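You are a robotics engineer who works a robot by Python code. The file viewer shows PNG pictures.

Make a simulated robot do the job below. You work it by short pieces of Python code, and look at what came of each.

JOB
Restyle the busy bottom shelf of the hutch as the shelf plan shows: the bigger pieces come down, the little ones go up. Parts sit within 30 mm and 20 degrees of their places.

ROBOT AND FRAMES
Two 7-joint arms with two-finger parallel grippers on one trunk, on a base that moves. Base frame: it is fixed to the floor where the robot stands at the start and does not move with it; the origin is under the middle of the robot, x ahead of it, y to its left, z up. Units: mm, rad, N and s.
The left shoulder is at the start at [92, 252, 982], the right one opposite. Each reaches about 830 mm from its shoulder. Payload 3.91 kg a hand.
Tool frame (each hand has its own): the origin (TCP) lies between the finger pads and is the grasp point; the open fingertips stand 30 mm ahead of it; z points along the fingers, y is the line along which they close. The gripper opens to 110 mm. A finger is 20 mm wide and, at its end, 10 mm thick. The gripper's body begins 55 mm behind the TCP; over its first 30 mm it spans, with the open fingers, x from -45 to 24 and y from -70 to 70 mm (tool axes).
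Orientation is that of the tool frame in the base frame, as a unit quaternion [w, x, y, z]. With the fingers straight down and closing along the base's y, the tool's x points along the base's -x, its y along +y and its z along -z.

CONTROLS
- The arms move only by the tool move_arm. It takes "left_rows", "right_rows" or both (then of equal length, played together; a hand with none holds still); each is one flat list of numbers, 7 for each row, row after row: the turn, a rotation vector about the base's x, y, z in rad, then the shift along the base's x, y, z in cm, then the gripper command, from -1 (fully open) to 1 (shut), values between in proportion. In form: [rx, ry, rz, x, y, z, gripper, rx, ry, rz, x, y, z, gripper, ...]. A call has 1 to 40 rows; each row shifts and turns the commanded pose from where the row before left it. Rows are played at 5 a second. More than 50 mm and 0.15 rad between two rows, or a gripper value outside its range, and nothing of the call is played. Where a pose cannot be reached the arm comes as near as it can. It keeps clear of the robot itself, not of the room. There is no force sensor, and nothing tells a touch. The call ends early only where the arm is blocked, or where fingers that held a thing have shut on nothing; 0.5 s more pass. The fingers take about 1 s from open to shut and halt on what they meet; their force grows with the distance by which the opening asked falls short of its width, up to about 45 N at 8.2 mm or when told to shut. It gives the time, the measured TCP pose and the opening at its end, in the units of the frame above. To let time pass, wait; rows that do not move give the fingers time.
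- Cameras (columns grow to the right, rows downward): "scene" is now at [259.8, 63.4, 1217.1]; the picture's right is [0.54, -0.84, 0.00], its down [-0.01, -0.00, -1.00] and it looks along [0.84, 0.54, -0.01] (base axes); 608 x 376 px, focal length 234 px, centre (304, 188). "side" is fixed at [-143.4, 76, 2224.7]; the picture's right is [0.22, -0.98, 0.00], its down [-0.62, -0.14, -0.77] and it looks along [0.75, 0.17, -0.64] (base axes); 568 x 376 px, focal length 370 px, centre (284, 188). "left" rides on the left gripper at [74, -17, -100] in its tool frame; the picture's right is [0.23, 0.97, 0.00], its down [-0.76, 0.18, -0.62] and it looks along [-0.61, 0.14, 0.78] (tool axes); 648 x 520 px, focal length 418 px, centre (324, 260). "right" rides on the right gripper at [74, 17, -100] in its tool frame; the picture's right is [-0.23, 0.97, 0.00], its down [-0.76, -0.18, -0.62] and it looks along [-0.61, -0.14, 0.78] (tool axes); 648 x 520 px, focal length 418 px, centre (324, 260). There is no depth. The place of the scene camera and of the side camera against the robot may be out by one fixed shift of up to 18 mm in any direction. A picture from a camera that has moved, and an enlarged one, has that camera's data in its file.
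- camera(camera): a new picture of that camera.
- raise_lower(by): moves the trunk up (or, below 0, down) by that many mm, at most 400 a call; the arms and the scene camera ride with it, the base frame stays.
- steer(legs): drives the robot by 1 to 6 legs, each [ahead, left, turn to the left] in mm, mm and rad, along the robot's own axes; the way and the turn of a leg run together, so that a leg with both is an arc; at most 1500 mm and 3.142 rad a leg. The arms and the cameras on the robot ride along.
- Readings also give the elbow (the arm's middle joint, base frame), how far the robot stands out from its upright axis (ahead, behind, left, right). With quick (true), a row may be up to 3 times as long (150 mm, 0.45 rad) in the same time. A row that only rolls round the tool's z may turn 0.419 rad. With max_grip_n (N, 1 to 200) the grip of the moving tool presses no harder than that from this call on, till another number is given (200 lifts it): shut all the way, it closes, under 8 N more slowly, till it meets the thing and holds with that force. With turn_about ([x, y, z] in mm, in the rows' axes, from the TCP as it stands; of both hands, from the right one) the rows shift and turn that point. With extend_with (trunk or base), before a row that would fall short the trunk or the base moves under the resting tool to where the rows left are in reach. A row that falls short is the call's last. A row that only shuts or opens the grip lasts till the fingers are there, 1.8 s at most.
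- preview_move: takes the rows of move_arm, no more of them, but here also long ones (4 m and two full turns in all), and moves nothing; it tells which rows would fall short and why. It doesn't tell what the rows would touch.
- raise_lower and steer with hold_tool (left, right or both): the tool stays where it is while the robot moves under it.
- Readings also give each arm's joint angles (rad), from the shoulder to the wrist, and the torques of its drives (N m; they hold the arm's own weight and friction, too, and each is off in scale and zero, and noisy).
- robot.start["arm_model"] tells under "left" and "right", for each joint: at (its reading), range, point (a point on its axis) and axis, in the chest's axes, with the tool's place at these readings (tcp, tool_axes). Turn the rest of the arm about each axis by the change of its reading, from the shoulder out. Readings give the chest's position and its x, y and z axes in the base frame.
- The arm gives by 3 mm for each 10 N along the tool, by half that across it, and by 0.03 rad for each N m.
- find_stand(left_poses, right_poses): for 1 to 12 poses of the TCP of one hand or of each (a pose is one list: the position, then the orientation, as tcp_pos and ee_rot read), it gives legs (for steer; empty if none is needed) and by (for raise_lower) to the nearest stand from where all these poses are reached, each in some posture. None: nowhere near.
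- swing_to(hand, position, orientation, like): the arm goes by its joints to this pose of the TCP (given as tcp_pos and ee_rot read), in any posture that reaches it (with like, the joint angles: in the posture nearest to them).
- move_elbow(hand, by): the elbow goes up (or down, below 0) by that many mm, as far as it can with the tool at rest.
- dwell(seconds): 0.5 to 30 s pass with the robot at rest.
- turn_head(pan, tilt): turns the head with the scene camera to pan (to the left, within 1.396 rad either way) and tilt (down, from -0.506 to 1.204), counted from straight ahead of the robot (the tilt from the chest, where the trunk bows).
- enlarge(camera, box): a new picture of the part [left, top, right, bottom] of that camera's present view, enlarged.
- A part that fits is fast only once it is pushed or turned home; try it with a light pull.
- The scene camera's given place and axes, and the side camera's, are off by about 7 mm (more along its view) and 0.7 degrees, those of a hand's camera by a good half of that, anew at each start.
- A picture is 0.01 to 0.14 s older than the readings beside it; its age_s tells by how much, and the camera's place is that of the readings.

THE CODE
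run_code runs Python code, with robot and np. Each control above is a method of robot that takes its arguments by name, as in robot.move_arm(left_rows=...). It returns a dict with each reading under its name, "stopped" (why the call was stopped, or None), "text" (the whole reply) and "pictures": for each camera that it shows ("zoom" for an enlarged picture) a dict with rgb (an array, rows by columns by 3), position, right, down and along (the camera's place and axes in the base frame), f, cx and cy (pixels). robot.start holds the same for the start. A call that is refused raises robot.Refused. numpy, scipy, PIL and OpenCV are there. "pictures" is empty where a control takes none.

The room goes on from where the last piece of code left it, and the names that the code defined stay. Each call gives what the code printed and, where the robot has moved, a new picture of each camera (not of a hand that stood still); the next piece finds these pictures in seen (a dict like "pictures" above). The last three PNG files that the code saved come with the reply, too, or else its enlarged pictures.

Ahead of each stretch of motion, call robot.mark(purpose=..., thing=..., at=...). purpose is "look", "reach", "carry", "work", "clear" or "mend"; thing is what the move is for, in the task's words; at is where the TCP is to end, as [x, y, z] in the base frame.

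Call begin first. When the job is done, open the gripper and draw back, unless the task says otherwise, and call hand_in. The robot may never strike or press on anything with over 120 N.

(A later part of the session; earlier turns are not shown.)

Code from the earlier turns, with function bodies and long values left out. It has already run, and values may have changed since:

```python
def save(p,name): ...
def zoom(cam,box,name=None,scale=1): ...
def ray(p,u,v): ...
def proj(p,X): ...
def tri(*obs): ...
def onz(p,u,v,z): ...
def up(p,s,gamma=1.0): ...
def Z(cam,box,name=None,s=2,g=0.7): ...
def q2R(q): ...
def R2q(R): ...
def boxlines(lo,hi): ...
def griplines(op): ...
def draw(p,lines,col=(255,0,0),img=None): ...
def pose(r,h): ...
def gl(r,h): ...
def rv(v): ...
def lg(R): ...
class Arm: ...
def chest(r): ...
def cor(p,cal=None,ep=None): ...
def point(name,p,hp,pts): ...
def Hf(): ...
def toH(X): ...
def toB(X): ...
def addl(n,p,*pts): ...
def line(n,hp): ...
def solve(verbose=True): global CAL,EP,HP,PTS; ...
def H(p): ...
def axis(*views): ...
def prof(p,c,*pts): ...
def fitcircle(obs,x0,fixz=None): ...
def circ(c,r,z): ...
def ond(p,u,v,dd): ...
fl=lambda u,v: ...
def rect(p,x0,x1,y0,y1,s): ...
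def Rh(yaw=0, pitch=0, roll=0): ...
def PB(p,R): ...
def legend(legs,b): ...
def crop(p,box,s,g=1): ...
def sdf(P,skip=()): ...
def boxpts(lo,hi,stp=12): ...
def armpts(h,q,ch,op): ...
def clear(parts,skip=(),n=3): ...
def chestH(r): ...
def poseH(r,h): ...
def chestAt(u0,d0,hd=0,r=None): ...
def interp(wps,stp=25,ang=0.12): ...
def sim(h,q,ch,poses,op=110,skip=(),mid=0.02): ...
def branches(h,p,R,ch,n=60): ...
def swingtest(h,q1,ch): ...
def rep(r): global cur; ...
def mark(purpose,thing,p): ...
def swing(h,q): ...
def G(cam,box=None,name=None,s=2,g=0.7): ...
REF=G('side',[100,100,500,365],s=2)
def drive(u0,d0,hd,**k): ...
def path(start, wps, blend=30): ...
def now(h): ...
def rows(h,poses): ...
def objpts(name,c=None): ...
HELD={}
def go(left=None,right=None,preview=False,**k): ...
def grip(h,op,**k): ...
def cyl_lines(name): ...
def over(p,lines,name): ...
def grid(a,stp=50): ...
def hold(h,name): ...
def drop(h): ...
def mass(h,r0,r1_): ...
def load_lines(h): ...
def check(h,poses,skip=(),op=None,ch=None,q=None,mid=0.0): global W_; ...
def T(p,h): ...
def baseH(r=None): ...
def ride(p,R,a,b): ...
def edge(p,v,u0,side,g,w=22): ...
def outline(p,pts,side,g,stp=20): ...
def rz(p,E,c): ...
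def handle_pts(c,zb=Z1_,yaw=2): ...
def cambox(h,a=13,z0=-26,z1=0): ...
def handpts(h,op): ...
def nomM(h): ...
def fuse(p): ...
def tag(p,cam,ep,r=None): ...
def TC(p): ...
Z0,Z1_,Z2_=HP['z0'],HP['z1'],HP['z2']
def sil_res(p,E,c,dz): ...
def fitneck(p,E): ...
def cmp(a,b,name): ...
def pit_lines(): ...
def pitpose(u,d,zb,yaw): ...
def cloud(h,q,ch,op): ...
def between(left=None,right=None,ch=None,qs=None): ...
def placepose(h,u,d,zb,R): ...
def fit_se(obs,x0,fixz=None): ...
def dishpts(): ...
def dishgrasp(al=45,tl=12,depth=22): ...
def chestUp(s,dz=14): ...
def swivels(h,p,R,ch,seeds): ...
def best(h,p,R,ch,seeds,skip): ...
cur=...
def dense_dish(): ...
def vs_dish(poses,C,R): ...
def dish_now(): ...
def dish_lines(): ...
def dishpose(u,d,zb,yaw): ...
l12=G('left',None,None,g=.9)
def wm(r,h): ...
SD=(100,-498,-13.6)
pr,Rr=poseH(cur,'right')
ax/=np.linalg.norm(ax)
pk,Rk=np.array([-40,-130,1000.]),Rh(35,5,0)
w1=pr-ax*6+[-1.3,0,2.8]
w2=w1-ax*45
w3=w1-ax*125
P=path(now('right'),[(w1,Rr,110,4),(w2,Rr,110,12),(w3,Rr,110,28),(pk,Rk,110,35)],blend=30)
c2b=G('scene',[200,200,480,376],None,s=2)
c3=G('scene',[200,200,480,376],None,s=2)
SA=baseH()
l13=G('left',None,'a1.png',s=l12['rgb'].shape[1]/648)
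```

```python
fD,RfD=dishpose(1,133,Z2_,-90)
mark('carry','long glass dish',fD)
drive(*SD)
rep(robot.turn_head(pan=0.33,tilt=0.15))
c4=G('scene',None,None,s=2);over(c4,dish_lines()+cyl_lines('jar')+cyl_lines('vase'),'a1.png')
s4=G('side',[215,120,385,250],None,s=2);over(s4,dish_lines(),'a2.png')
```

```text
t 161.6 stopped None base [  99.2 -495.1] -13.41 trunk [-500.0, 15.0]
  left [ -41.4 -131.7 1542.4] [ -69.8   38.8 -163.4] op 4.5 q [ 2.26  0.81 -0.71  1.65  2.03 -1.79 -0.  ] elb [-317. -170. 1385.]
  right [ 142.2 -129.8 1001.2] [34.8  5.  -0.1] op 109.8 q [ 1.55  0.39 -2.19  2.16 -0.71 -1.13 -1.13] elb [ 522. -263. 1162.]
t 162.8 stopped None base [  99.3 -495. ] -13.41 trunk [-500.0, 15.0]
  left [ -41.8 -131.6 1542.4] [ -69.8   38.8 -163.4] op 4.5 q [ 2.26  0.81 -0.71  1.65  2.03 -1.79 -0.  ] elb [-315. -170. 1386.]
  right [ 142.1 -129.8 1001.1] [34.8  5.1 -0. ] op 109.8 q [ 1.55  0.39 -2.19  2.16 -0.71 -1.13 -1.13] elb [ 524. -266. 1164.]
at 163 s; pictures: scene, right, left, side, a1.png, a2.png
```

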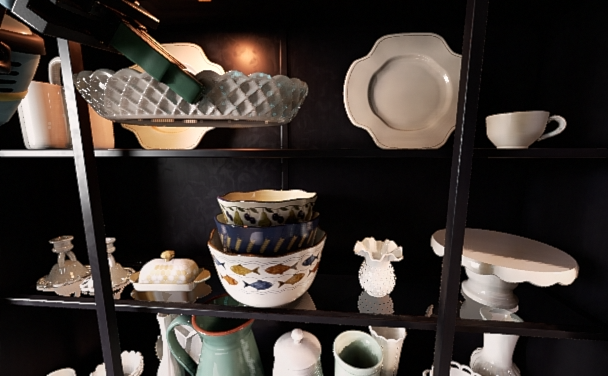

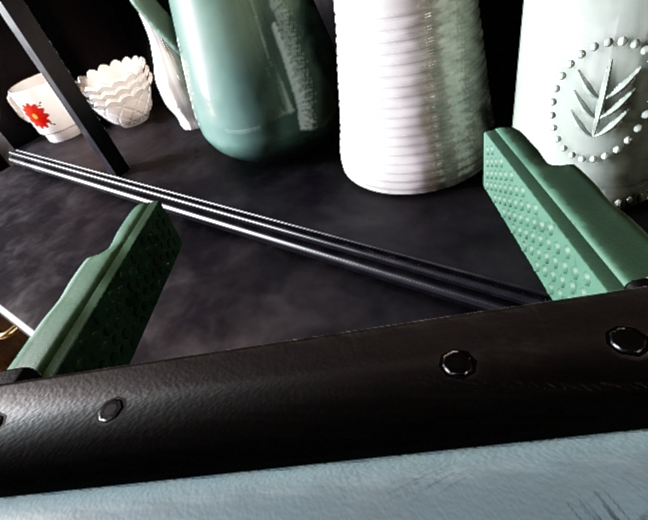

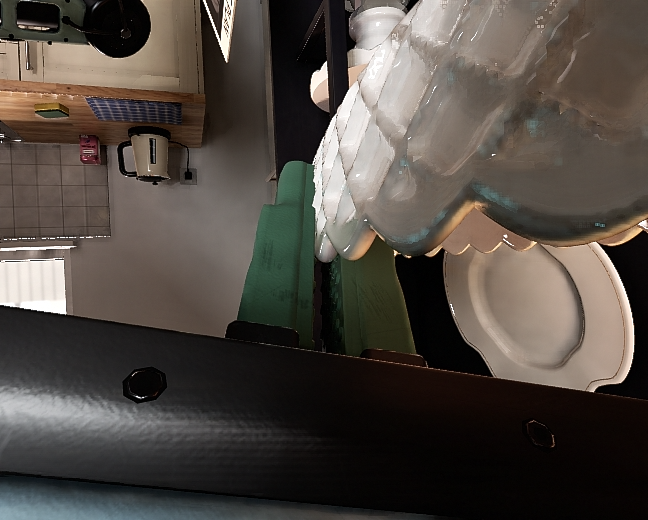

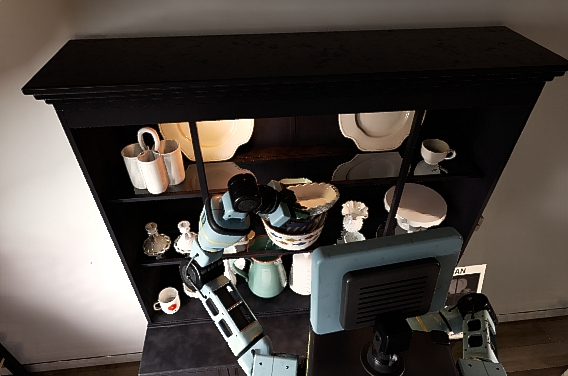

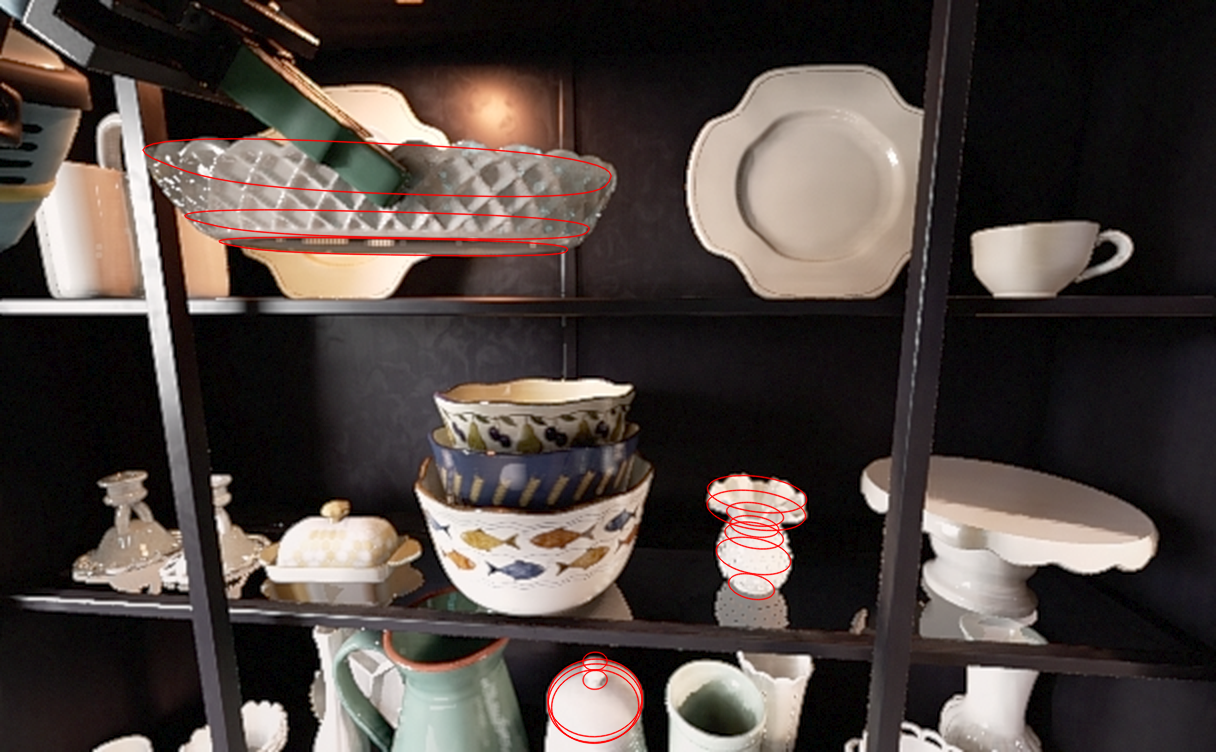

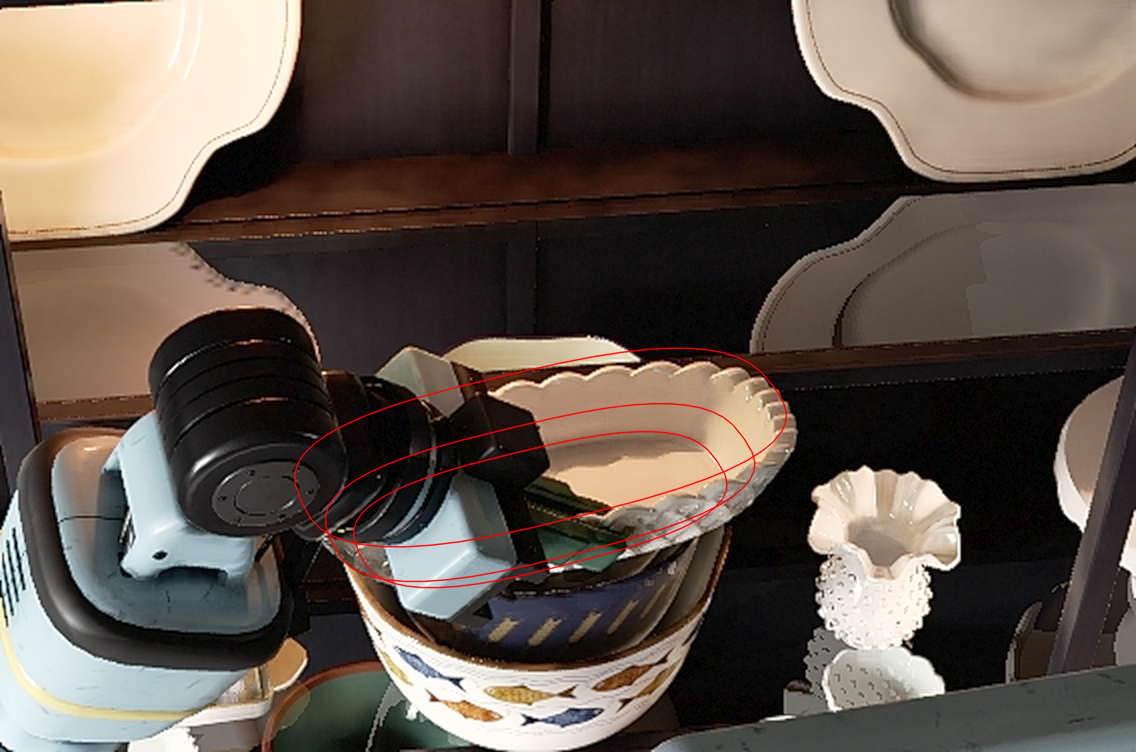

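```python
fD,RfD=dishpose(0,134,Z2_,-90)
P=path(now('left'),[(fD+[0,-40,22],RfD,0,24),(fD+[0,0,12],RfD,0,12)],blend=20)
q=check('left',P,op=5);print(q.round(2))
q2=check('left',path(P[-1],[(fD,RfD,0,4)]),op=5,q=q)
for qq in(q,q2):
    parts=armpts('left',qq,chestH(cur),5)
    for k in parts:print('  ',k,sorted([(v[0],kk) for kk,v in clear({k:parts[k]}).items()])[:2])
go(left=P+path(P[-1],[(fD,RfD,0,4)]),preview=True)
```

```text
left 13 rows; ik 0.0 margins [0.69 0.83 1.71 0.56 0.84 0.13 2.07] elbow [-194. -139. 1418.] 
   [(12.0, 'top', 'load', 12), (41.6, 'mullL', 'fore', 7), (43.3, 'valance', 'wrist', 8), (49.0, 'plateL', 'load', 12), (55.0, 'plateR', 'load', 12), (78.0, 'back', 'load', 12), (104.5, 'bowls', 'load', 12)]
[ 2.28  0.43 -0.85  0.59  1.82 -1.88 -0.94]
left 4 rows; ik 0.0 margins [0.7  0.84 1.72 0.58 1.03 0.14 2.08] elbow [-205. -132. 1402.] 
   [(0.0, 'top', 'load', 3), (44.1, 'mullL', 'fore', 3), (49.0, 'plateL', 'load', 0), (52.0, 'valance', 'wrist', 0), (55.0, 'plateR', 'load', 0), (78.0, 'back', 'load', 0), (92.5, 'bowls', 'load', 3)]
   finger [(21.1, 'top'), (113.6, 'bowls')]
   body [(57.3, 'top'), (83.5, 'plateL')]
   flange [(86.9, 'top'), (98.2, 'valance')]
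   cam [(41.1, 'top'), (122.8, 'plateL')]
   wrist [(48.8, 'valance'), (82.1, 'plateL')]
   fore [(30.9, 'top'), (51.4, 'mullL')]
   fore2 [(57.9, 'top'), (64.6, 'mullL')]
   elbow [(97.5, 'mullL'), (117.0, 'top')]
   finger [(9.1, 'top'), (101.6, 'bowls')]
   body [(45.7, 'top'), (83.5, 'plateL')]
   flange [(74.9, 'top'), (101.7, 'plateL')]
   cam [(29.1, 'top'), (122.8, 'plateL')]
   wrist [(61.5, 'valance'), (81.4, 'plateL')]
   fore [(19.8, 'top'), (44.1, 'mullL')]
   fore2 [(52.8, 'top'), (55.3, 'mullL')]
   elbow [(85.5, 'mullL'), (115.0, 'top')]
every row is in reach
at 163 s; pictures: scene, side
```

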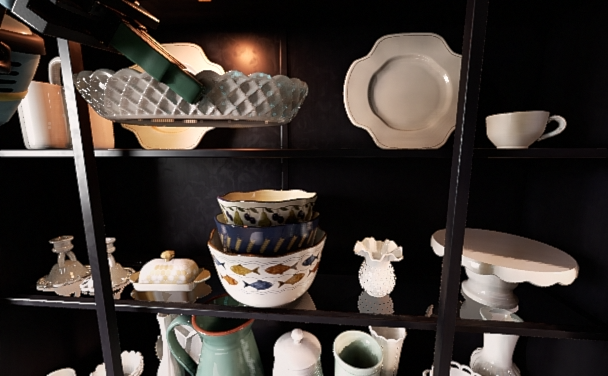

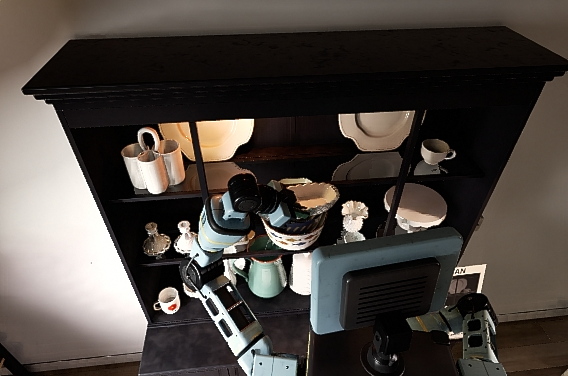

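```python
go(left=P)
print(wm(cur,'left'),dish_now())
q=np.array(cur['left_joint angles']);parts=armpts('left',q,chestH(cur),5)
for k in parts:print('  ',k,sorted([(v[0],kk) for kk,v in clear({k:parts[k]}).items()])[:2])
c5=G('scene',[60,20,400,200],None,s=2);over(c5,dish_lines()+[np.array([[-300,45,Z2_],[300,45,Z2_]])],'a1.png')
s5=G('side',[190,90,385,230],None,s=2);over(s5,dish_lines()+[np.array([[-300,45,Z2_],[300,45,Z2_]])],'a2.png')
```

```text
t 166.5 stopped None base [  99.3 -495. ] -13.41 trunk [-500.0, 15.0]
  left [ -12.3   81.2 1528.8] [ -83.5   39.1 -163.8] op 4.5 q [ 2.27  0.42 -0.81  0.59  1.78 -1.89 -0.93] elb [-191. -140. 1416.]
  right [ 142.1 -129.7 1001.1] [34.9  5.2 -0.1] op 109.8 q [ 1.55  0.39 -2.19  2.16 -0.71 -1.13 -1.13] elb [ 524. -266. 1164.]
["left joints allow a turn about the tool's z of: [2.094, -4.014]"]
[ 1.33 -0.09  0.14] (array([  -0.874,  133.669, 1490.433]), array([[ 0.004,  1.   ,  0.002],
       [-1.   ,  0.004,  0.003],
       [ 0.003, -0.002,  1.   ]]))
   finger [(21.8, 'top'), (114.3, 'bowls')]
   body [(58.3, 'top'), (83.8, 'plateL')]
   flange [(87.9, 'top'), (97.3, 'valance')]
   cam [(42.2, 'top'), (123.3, 'plateL')]
   wrist [(47.8, 'valance'), (82.3, 'plateL')]
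   fore [(30.7, 'top'), (53.4, 'mullL')]
   fore2 [(57.0, 'top'), (66.5, 'mullL')]
   elbow [(98.5, 'mullL'), (116.2, 'top')]
at 167 s; pictures: scene, left, side, a1.png, a2.png
```

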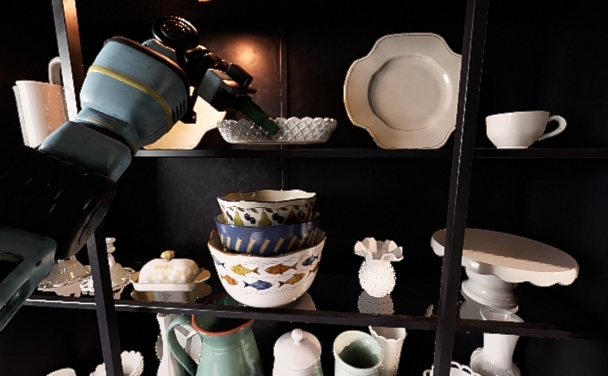

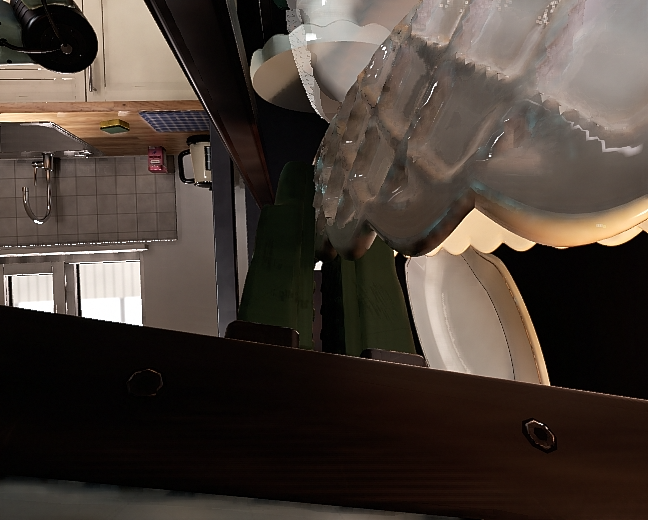

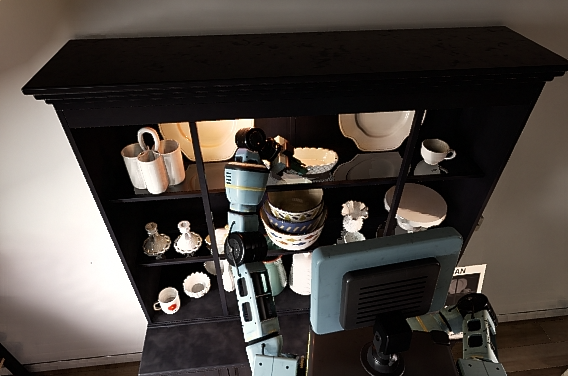

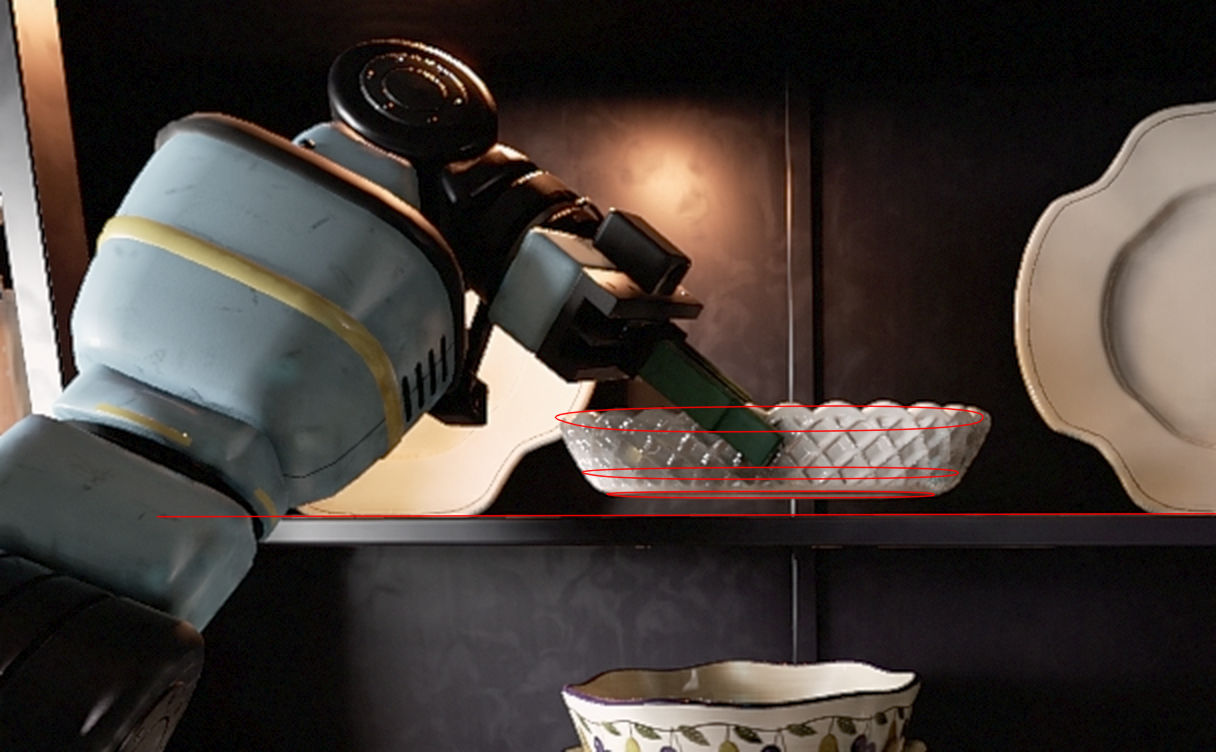

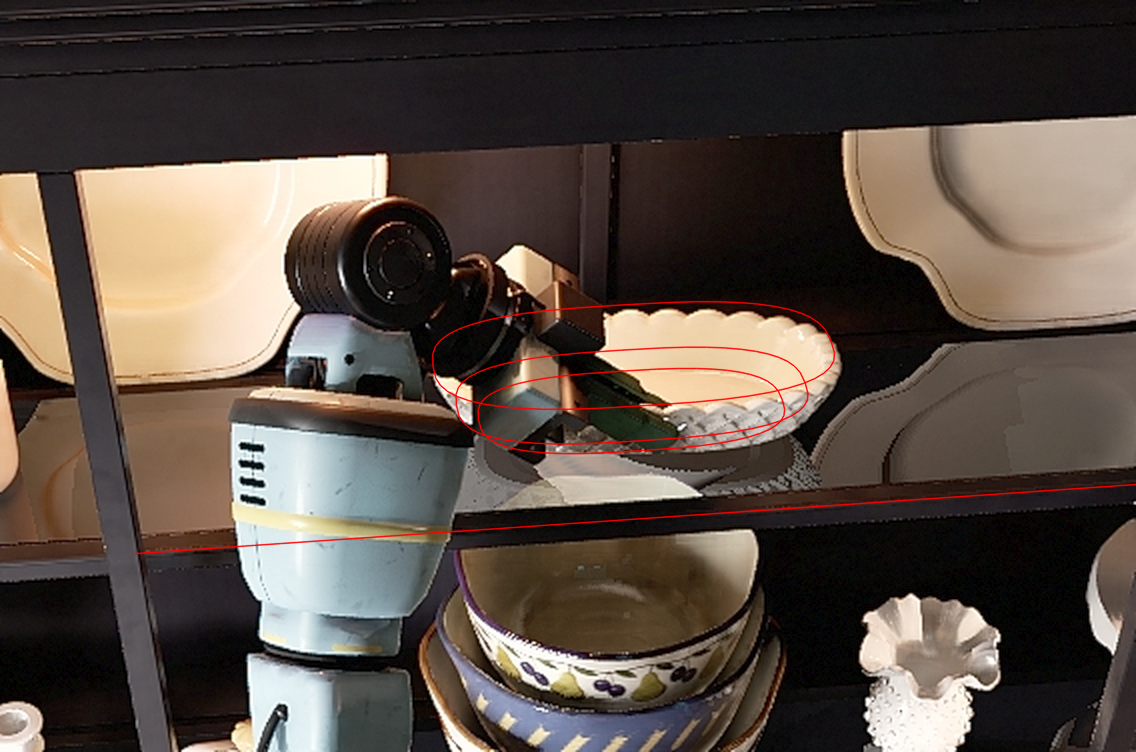

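```python
fD,RfD=dishpose(-1,141,Z2_,-90)
P=path(now('left'),[(fD+[0,0,5],RfD,0,6),(fD+[0,0,0.3],RfD,0,3)],blend=4)
q=check('left',P,op=5);parts=armpts('left',q,chestH(cur),5)
cl={k:sorted([(v[0],kk) for kk,v in clear({k:parts[k]}).items()])[0] for k in parts};print(cl,q.round(2))
l14=G('left',None,None,s=1.5)
if cl['fore'][0]>14:
    go(left=P)
    print(wm(cur,'left'),dish_now())
    l15=G('left',None,None,s=1.5);cmp(l14,l15,'a3.png')
    c6=G('scene',[190,90,360,180],None,s=2);save(c6,'a1.png')
    s6=G('side',[190,90,385,230],None,s=2);over(s6,dish_lines()[:1],'a2.png')
```

```text
left 4 rows; ik 0.0001 margins [0.7  0.82 1.76 0.55 1.08 0.12 2.05] elbow [-196. -133. 1407.] 
   [(0.3, 'top', 'load', 3), (42.7, 'plateL', 'load', 2), (48.3, 'mullL', 'fore', 3), (50.6, 'plateR', 'load', 2), (50.9, 'valance', 'wrist', 0), (71.0, 'back', 'load', 2), (92.8, 'bowls', 'load', 3)]
{'finger': (9.4, 'top'), 'body': (44.2, 'top'), 'flange': (75.2, 'top'), 'cam': (29.4, 'top'), 'wrist': (60.5, 'valance'), 'fore': (18.1, 'top'), 'fore2': (51.1, 'top'), 'elbow': (91.4, 'mullL')} [ 2.24  0.44 -0.8   0.62  1.78 -1.87 -0.94]
t 167.7 stopped None base [  99.3 -495. ] -13.41 trunk [-500.0, 15.0]
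  left [ -12.7   88.3 1515.3] [ -83.5   38.9 -163. ] op 4.5 q [ 2.23  0.44 -0.8   0.62  1.78 -1.87 -0.95] elb [-196. -132. 1407.]
  right [ 142.2 -129.9 1001.3] [34.8  5.1 -0. ] op 109.8 q [ 1.55  0.39 -2.19  2.16 -0.71 -1.13 -1.13] elb [ 524. -266. 1164.]
["left joints allow a turn about the tool's z of: [1.92, -4.014]"]
[ 1.05 -0.17  0.12] (array([  -0.626,  141.121, 1477.569]), array([[-0.004,  1.   , -0.001],
       [-1.   , -0.004, -0.009],
       [-0.009,  0.001,  1.   ]]))
at 168 s; pictures: scene, left, side, a3.png, a1.png, a2.png
```

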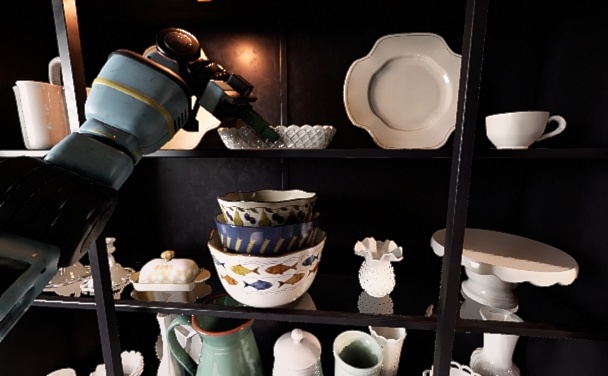

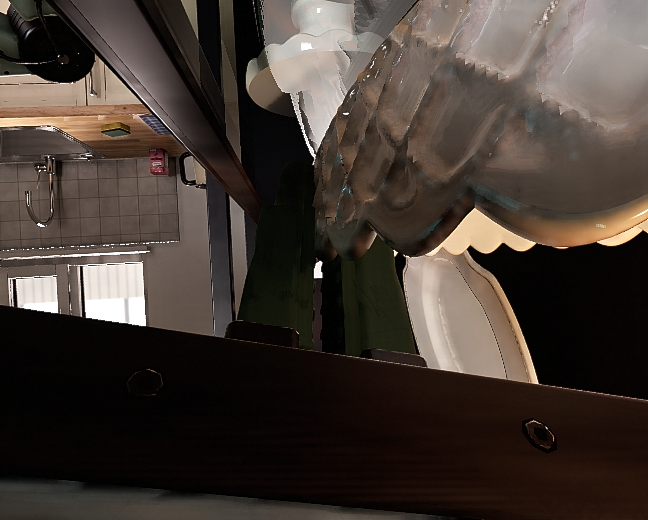

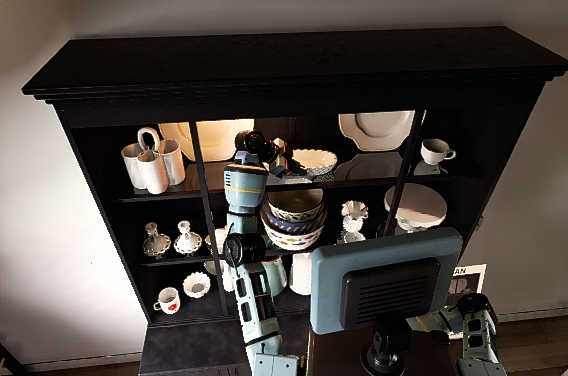

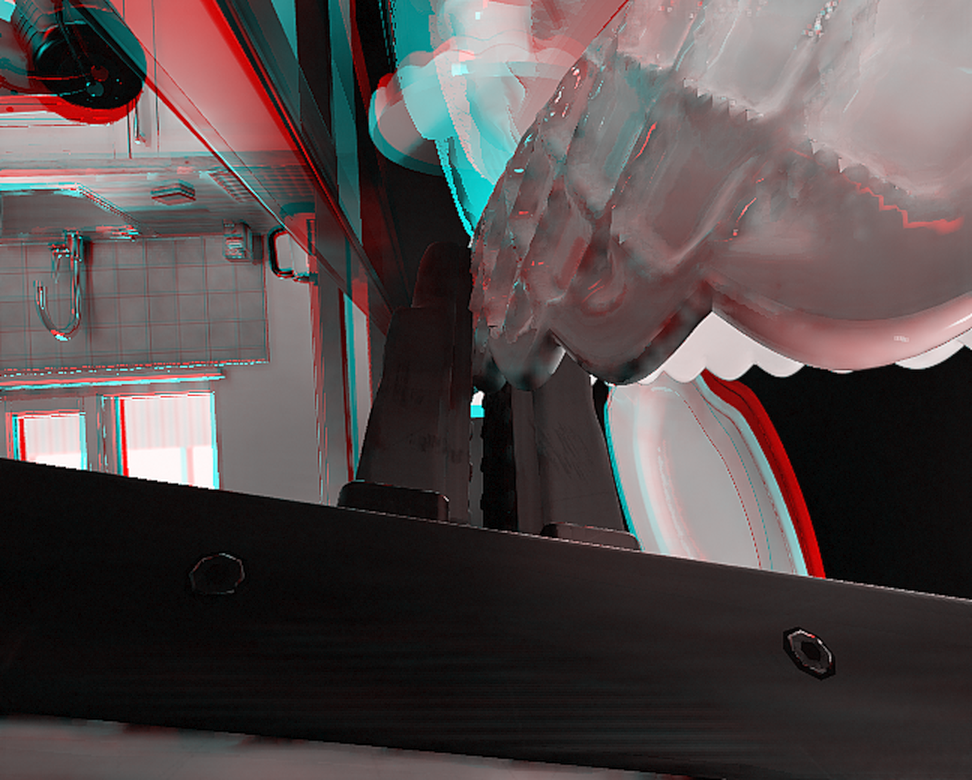

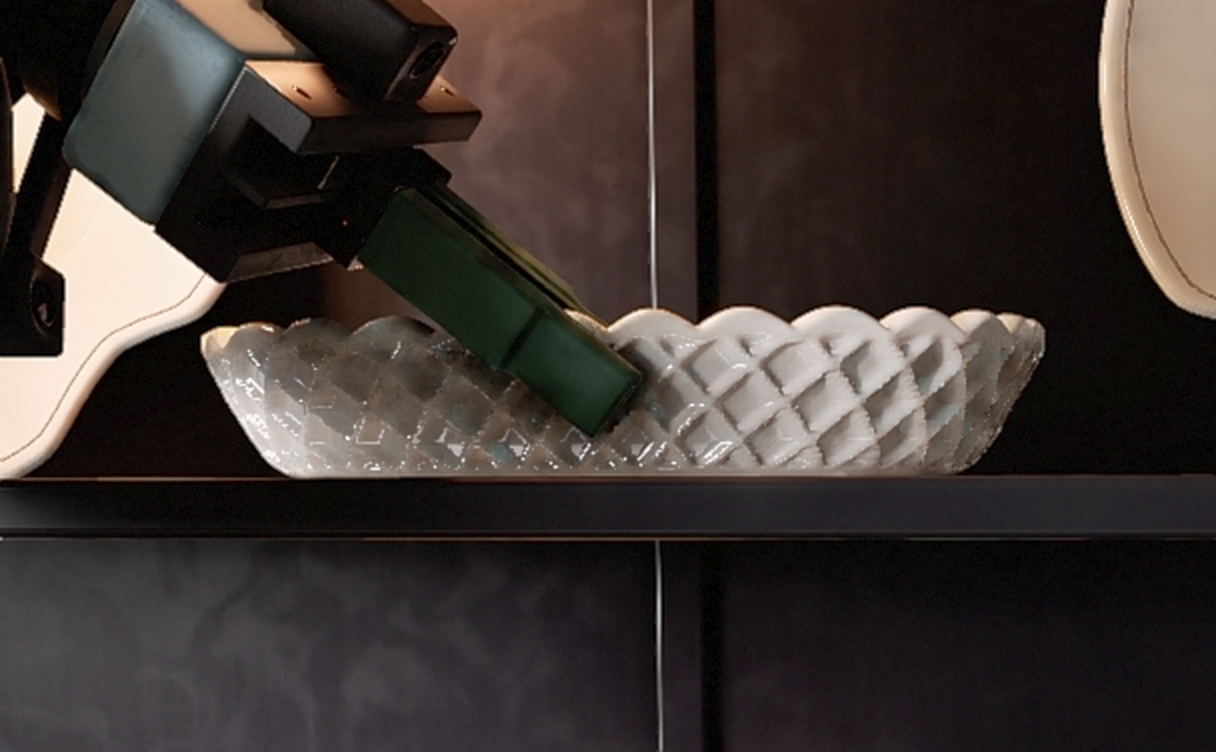

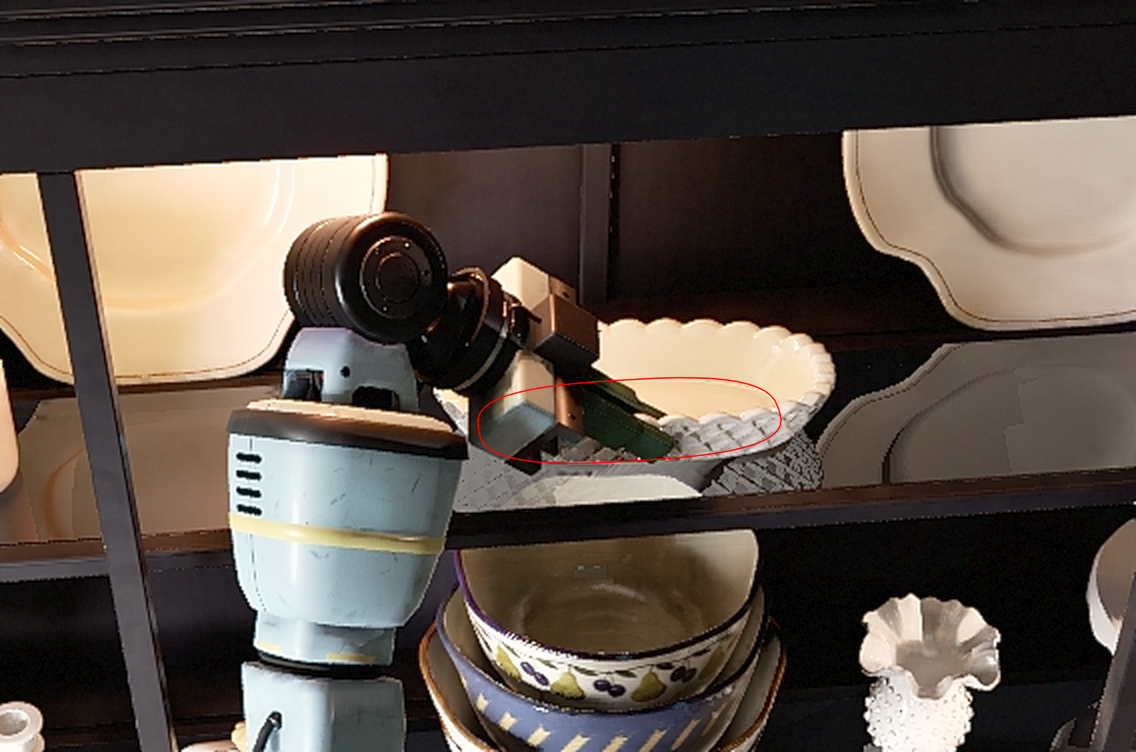

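```python
CD,RD=dish_now();RD=rv([0,0,-np.pi/2])
dishHELD=HELD.pop('left')
pl,Rl=poseH(cur,'left');y=Rl[:,1];upv=np.array([0,0,1.])-y*y[2];upv/=np.linalg.norm(upv);print(y,upv)
for ang in(6,10):
    s=np.sign(np.cross(y,Rl[:,2])[2])
    Ru=rv(y*s*np.radians(ang))@Rl
    w1=pl+upv*58-Rl[:,2]*[1,1,0]*10
    w2=np.array([w1[0]-15,-150,w1[2]+2])
    P=path((pl,Rl,26),[(w1,Ru,26,13),(w2,rv([0,0,np.radians(10)])@Ru,26,35)],blend=14)
    print(ang,w1.round(),w2.round());q=check('left',P);print(q.round(2));vs_dish(P,CD,RD);vs_dish(P[4:],CD,RD);vs_dish(P[6:],CD,RD)
    print(np.array([p for p,_,_ in P]).round()[:9])
    go(left=P,preview=True)
```

```text
[0.075 0.971 0.228] [-0.017 -0.227  0.974]
6 [ -21.   74. 1572.] [ -36. -150. 1574.]
left 14 rows; ik 0.4908 margins [0.14 0.57 0.55 0.   0.   0.   1.83] elbow [-127. -246. 1531.] 
   [(-29.3, 'valance', 'wrist', 9), (13.8, 'top', 'finger', 0), (48.8, 'mullL', 'fore', 0), (76.9, 'plateL', 'wrist', 0), (106.3, 'bowls', 'finger', 0), (124.3, 'back', 'body', 0), (134.8, 'caddy', 'wrist', 6)]
[ 2.82  0.17 -2.01  0.03  2.86 -2.01 -0.84]
dish {'finger': (9.5, 0), 'body': (20.1, 0), 'flange': (46.3, 0), 'cam': (35.2, 0)}
dish {'finger': (27.3, 0), 'body': (63.3, 0), 'flange': (86.6, 0), 'cam': (56.0, 0)}
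dish {'finger': (45.6, 0), 'body': (76.6, 0), 'flange': (108.6, 0), 'cam': (90.6, 0)}
[[ -14.   87. 1522.]
 [ -16.   83. 1535.]
 [ -18.   80. 1547.]
 [ -19.   77. 1559.]
 [ -21.   72. 1568.]
 [ -23.   57. 1572.]
 [ -24.   31. 1572.]
 [ -27.   -3. 1572.]
 [ -29.  -37. 1573.]]
every row is in reach
10 [ -21.   74. 1572.] [ -36. -150. 1574.]
left 14 rows; ik 0.0001 margins [0.62 0.78 1.78 0.37 0.82 0.12 1.99] elbow [-304. -161. 1378.] 
   [(13.9, 'top', 'finger', 0), (30.1, 'mullL', 'fore', 6), (30.3, 'valance', 'wrist', 4), (76.5, 'plateL', 'wrist', 0), (106.4, 'bowls', 'finger', 0), (122.3, 'caddy', 'fore', 6), (124.2, 'back', 'body', 0)]
[ 2.21  0.77 -0.57  1.63  2.04 -1.71 -0.01]
dish {'finger': (9.6, 0), 'body': (19.6, 0), 'flange': (45.5, 0), 'cam': (35.0, 0)}
dish {'finger': (28.6, 0), 'body': (59.4, 0), 'flange': (80.3, 0), 'cam': (50.2, 0)}
dish {'finger': (46.9, 0), 'body': (72.5, 0), 'flange': (102.5, 0), 'cam': (85.5, 0)}
[[ -14.   87. 1522.]
 [ -16.   83. 1535.]
 [ -18.   80. 1547.]
 [ -19.   77. 1559.]
 [ -21.   72. 1568.]
 [ -23.   57. 1572.]
 [ -24.   31. 1572.]
 [ -27.   -3. 1572.]
 [ -29.  -37. 1573.]]
every row is in reach
at 168 s; pictures: scene, side
```

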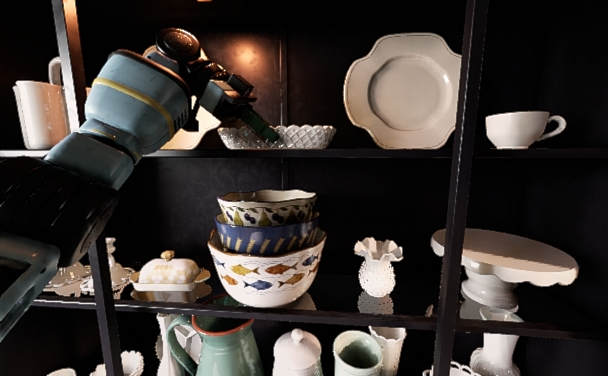

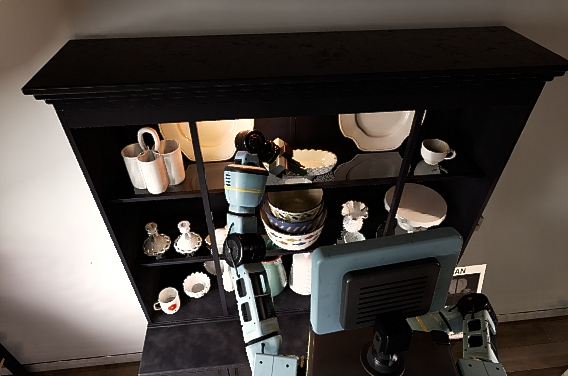

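```python
Ru=rv(y*s*np.radians(13))@Rl
w1=pl+upv*58
w2=np.array([w1[0],-160,w1[2]])
wp=[(w1,Ru,26,13),(w2,rv([0,0,np.radians(10)])@Ru,26,35)]
P=path((pl,Rl,26),wp,blend=14);q=check('left',P);vs_dish(P[4:],CD,RD)
if W_['valance'][0]>30 and W_['mullL'][0]>30:
    mark('clear','long glass dish',w2)
    grip('left',26)
    c7=G('scene',[190,90,360,180],None,s=2)
    P=path(now('left'),wp,blend=14);q=check('left',P)
    if cur['left_opening']>22 and W_['valance'][0]>30:
        go(left=P)
    c8=G('scene',[190,90,360,180],None,s=2);cmp(c6,c8,'a1.png')
    s8=G('side',[190,90,385,230],'a2.png',s=2);cmp(s6,s8,'a3.png')
```

```text
left 16 rows; ik 0.0001 margins [0.65 0.79 1.78 0.41 0.84 0.14 2.03] elbow [-299. -156. 1374.] 
   [(12.1, 'top', 'finger', 0), (32.4, 'mullL', 'fore', 8), (38.2, 'valance', 'wrist', 6), (75.9, 'plateL', 'wrist', 0), (104.6, 'bowls', 'finger', 0), (123.7, 'back', 'body', 0), (124.1, 'caddy', 'fore', 7)]
dish {'finger': (19.0, 0), 'body': (47.0, 0), 'flange': (65.4, 0), 'cam': (36.2, 0)}
t 168.2 stopped None base [  99.3 -495. ] -13.41 trunk [-500.0, 15.0]
  left [ -12.1   88.4 1515.3] [ -83.5   38.9 -163. ] op 25.8 q [ 2.23  0.44 -0.8   0.62  1.78 -1.87 -0.95] elb [-196. -133. 1405.]
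  right [ 142.3 -130.  1000.9] [34.8  5.1 -0. ] op 109.8 q [ 1.55  0.39 -2.2   2.16 -0.71 -1.13 -1.13] elb [ 524. -266. 1164.]
["left joints allow a turn about the tool's z of: [1.92, -4.014]"]
left 16 rows; ik 0.0001 margins [0.65 0.79 1.78 0.41 0.84 0.14 2.03] elbow [-299. -156. 1374.] 
   [(12.1, 'top', 'finger', 0), (32.5, 'mullL', 'fore', 8), (38.2, 'valance', 'wrist', 6), (75.8, 'plateL', 'wrist', 0), (104.6, 'bowls', 'finger', 0), (123.6, 'back', 'body', 0), (124.2, 'caddy', 'fore', 7)]
t 171.8 stopped None base [  99.3 -495. ] -13.41 trunk [-500.0, 15.0]
  left [ -13.8 -160.7 1571. ] [ -78.1   26.3 -165.6] op 25.8 q [ 2.2   0.79 -0.61  1.7   2.06 -1.58  0.03] elb [-307. -161. 1375.]
  right [ 142.1 -130.  1001.2] [34.7  5.1 -0.1] op 109.8 q [ 1.55  0.39 -2.2   2.16 -0.71 -1.13 -1.13] elb [ 524. -266. 1164.]
["left joints allow a turn about the tool's z of: [3.142, -3.142]"]
at 172 s; pictures: scene, left, side, a1.png, a2.png, a3.png
```

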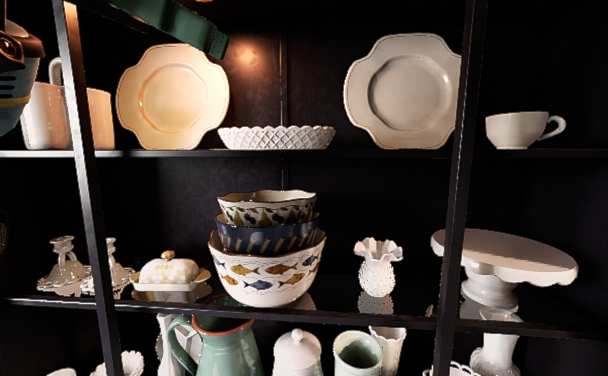

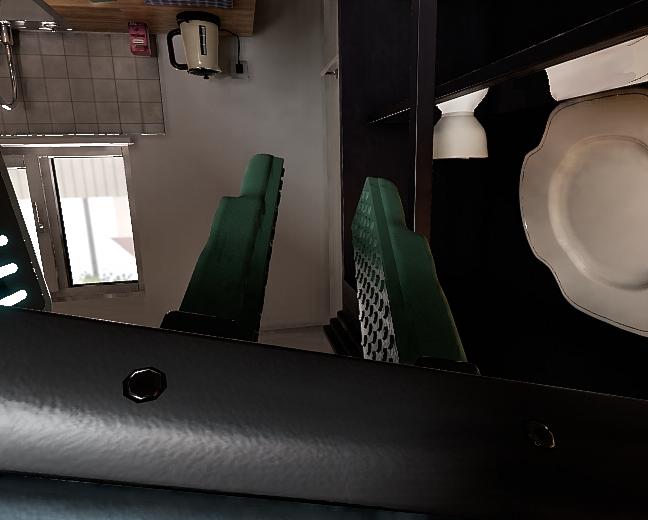

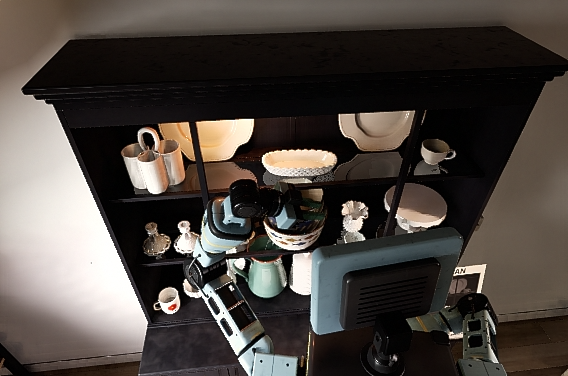

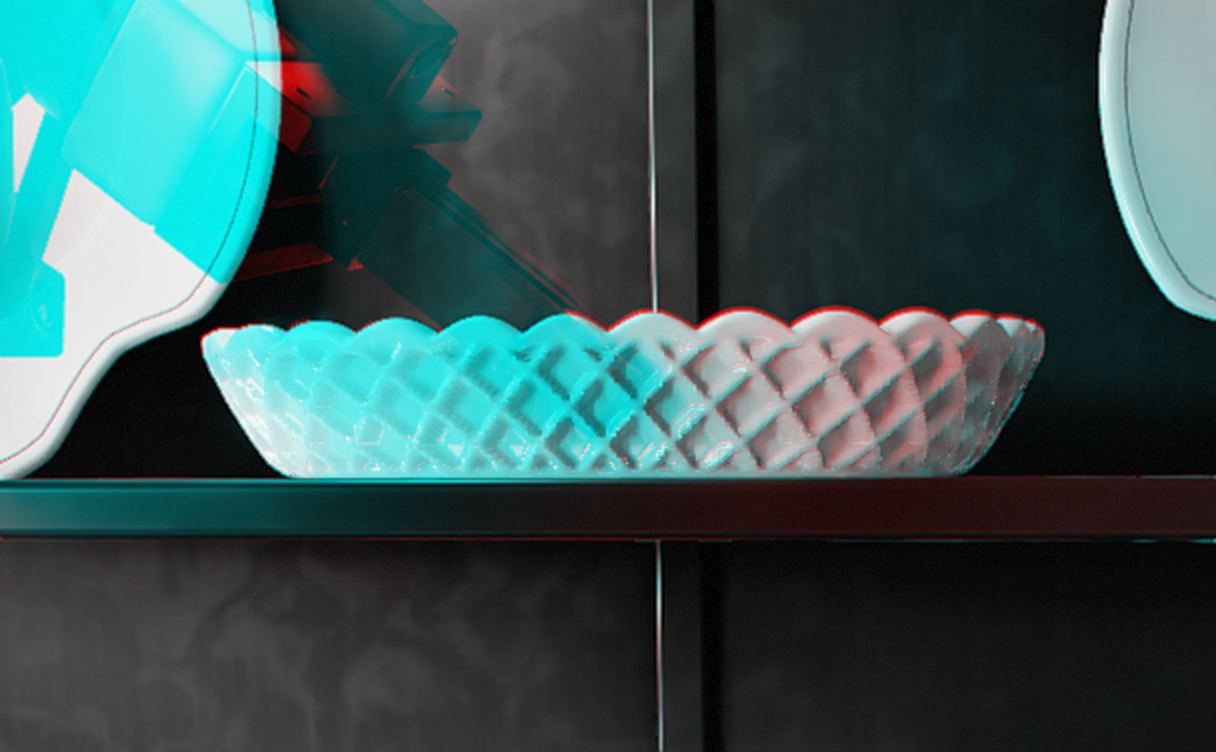

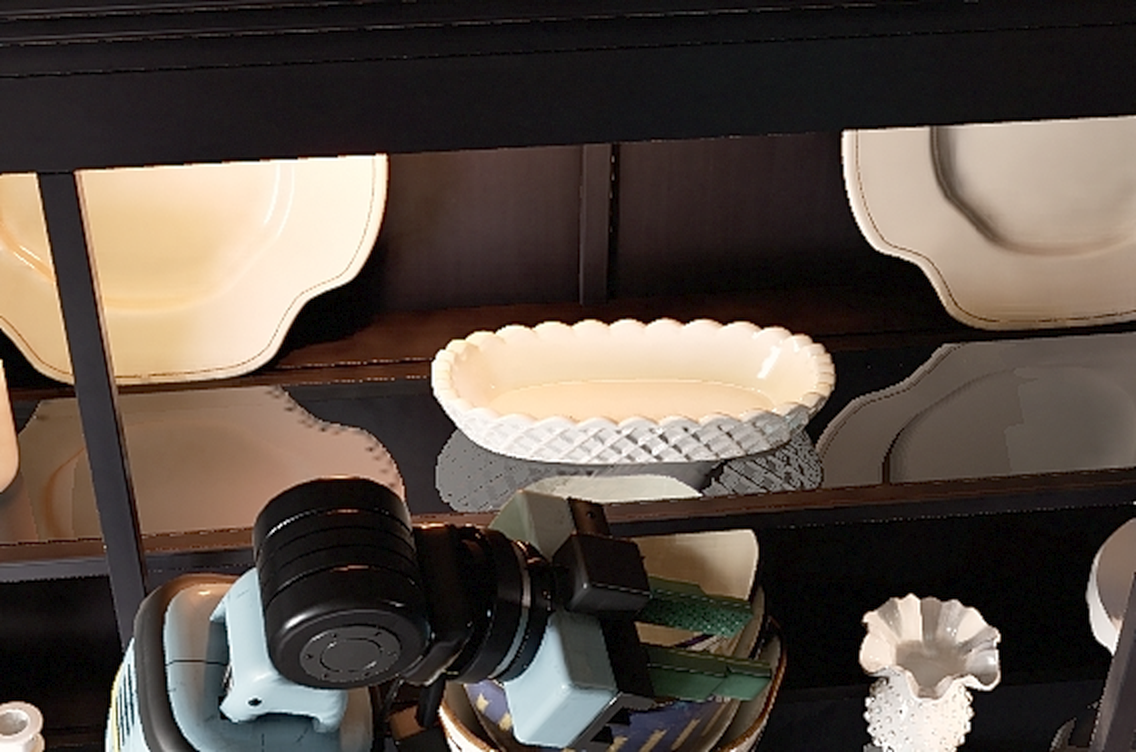

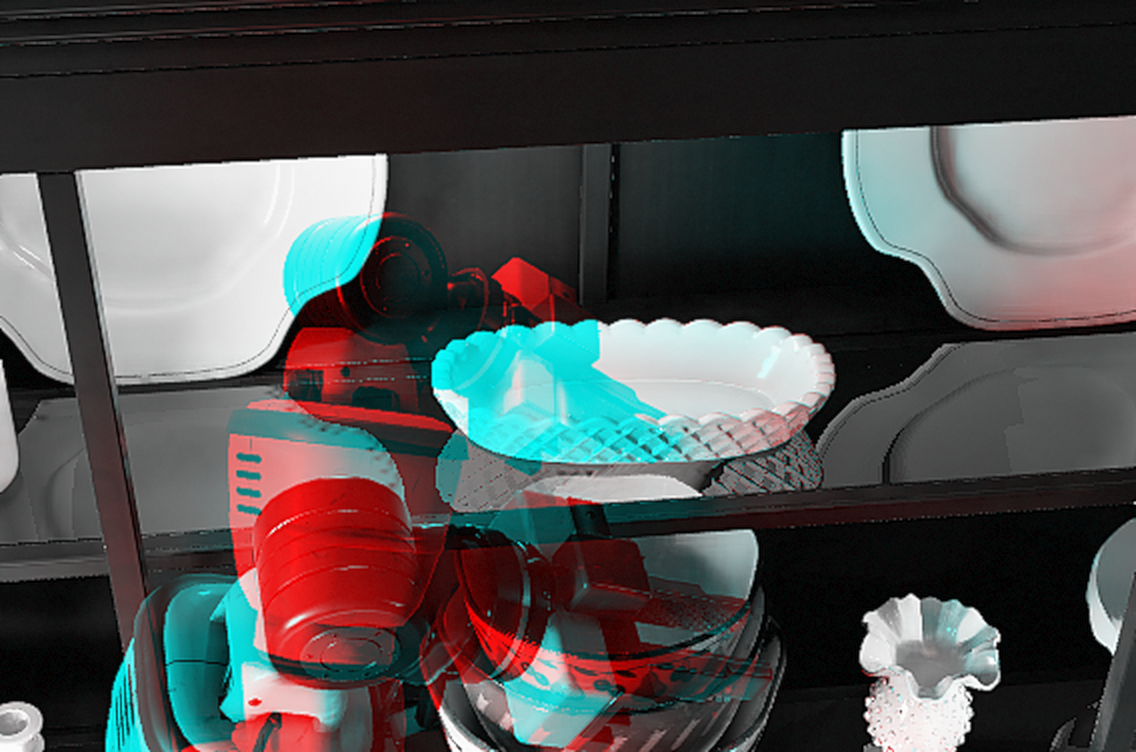

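```python
sF=G('side',[100,100,500,365],'a1.png',s=REF['rgb'].shape[1]/568);cmp(REF,sF,'a2.png')
import os,glob
print(sorted(glob.glob('*.png'),key=os.path.getmtime), os.getcwd())
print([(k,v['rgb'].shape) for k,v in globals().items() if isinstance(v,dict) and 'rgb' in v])
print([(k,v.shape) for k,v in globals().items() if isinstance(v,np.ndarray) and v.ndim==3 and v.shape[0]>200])
```

```text
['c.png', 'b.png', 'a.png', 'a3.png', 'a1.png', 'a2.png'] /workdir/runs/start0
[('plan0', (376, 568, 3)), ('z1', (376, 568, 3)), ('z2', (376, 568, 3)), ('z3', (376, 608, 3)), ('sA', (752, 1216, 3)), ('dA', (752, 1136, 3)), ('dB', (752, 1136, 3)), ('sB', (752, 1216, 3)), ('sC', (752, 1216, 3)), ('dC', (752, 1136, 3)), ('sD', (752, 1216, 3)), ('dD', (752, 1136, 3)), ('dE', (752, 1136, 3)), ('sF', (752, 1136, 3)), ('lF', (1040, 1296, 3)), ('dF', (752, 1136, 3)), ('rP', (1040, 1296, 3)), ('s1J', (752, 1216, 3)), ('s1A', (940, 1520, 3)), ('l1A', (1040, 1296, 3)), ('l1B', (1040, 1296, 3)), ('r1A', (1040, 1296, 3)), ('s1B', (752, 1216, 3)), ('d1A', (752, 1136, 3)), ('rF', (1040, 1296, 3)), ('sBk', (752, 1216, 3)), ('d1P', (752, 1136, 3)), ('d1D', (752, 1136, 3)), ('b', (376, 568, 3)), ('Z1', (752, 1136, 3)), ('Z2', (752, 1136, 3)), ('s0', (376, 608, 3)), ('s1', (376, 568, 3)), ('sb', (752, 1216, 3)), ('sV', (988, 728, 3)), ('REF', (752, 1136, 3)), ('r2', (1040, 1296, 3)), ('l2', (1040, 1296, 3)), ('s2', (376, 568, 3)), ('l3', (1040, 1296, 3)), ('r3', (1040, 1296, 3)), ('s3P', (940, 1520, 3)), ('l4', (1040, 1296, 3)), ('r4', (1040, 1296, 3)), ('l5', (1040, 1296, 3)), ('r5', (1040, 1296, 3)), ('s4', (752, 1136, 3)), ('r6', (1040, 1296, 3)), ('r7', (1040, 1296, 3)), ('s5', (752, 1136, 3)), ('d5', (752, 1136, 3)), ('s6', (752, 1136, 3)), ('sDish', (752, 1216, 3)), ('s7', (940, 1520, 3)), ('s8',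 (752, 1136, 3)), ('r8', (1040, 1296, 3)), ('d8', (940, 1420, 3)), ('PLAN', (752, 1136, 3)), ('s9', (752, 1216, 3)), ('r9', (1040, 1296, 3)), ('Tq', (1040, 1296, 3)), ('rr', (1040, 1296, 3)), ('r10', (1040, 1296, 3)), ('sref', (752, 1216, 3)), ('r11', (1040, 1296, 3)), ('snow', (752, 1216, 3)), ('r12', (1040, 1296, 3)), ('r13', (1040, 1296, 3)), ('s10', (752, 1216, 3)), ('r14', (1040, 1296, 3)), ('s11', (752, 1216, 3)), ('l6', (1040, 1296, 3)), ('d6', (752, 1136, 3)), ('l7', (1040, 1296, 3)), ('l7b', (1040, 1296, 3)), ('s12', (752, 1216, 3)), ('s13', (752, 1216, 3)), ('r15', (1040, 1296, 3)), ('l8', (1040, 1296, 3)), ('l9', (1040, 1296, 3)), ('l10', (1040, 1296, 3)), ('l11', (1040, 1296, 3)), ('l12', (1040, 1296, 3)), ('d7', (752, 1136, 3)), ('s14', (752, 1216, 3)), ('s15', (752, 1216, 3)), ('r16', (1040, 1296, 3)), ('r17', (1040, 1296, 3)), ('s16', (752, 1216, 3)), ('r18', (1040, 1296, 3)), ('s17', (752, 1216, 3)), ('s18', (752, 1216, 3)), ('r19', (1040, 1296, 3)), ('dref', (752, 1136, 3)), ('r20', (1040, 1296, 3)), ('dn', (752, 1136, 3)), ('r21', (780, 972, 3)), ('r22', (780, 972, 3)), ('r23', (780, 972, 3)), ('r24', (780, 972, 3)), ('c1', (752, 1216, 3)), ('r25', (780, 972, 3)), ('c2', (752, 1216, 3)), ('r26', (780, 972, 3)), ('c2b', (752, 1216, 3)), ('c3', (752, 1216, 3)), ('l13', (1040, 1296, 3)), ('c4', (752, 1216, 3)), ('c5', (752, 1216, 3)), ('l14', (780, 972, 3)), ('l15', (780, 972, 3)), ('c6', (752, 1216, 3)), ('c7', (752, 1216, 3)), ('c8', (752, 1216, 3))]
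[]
at 172 s; pictures: a1.png, a2.png
```

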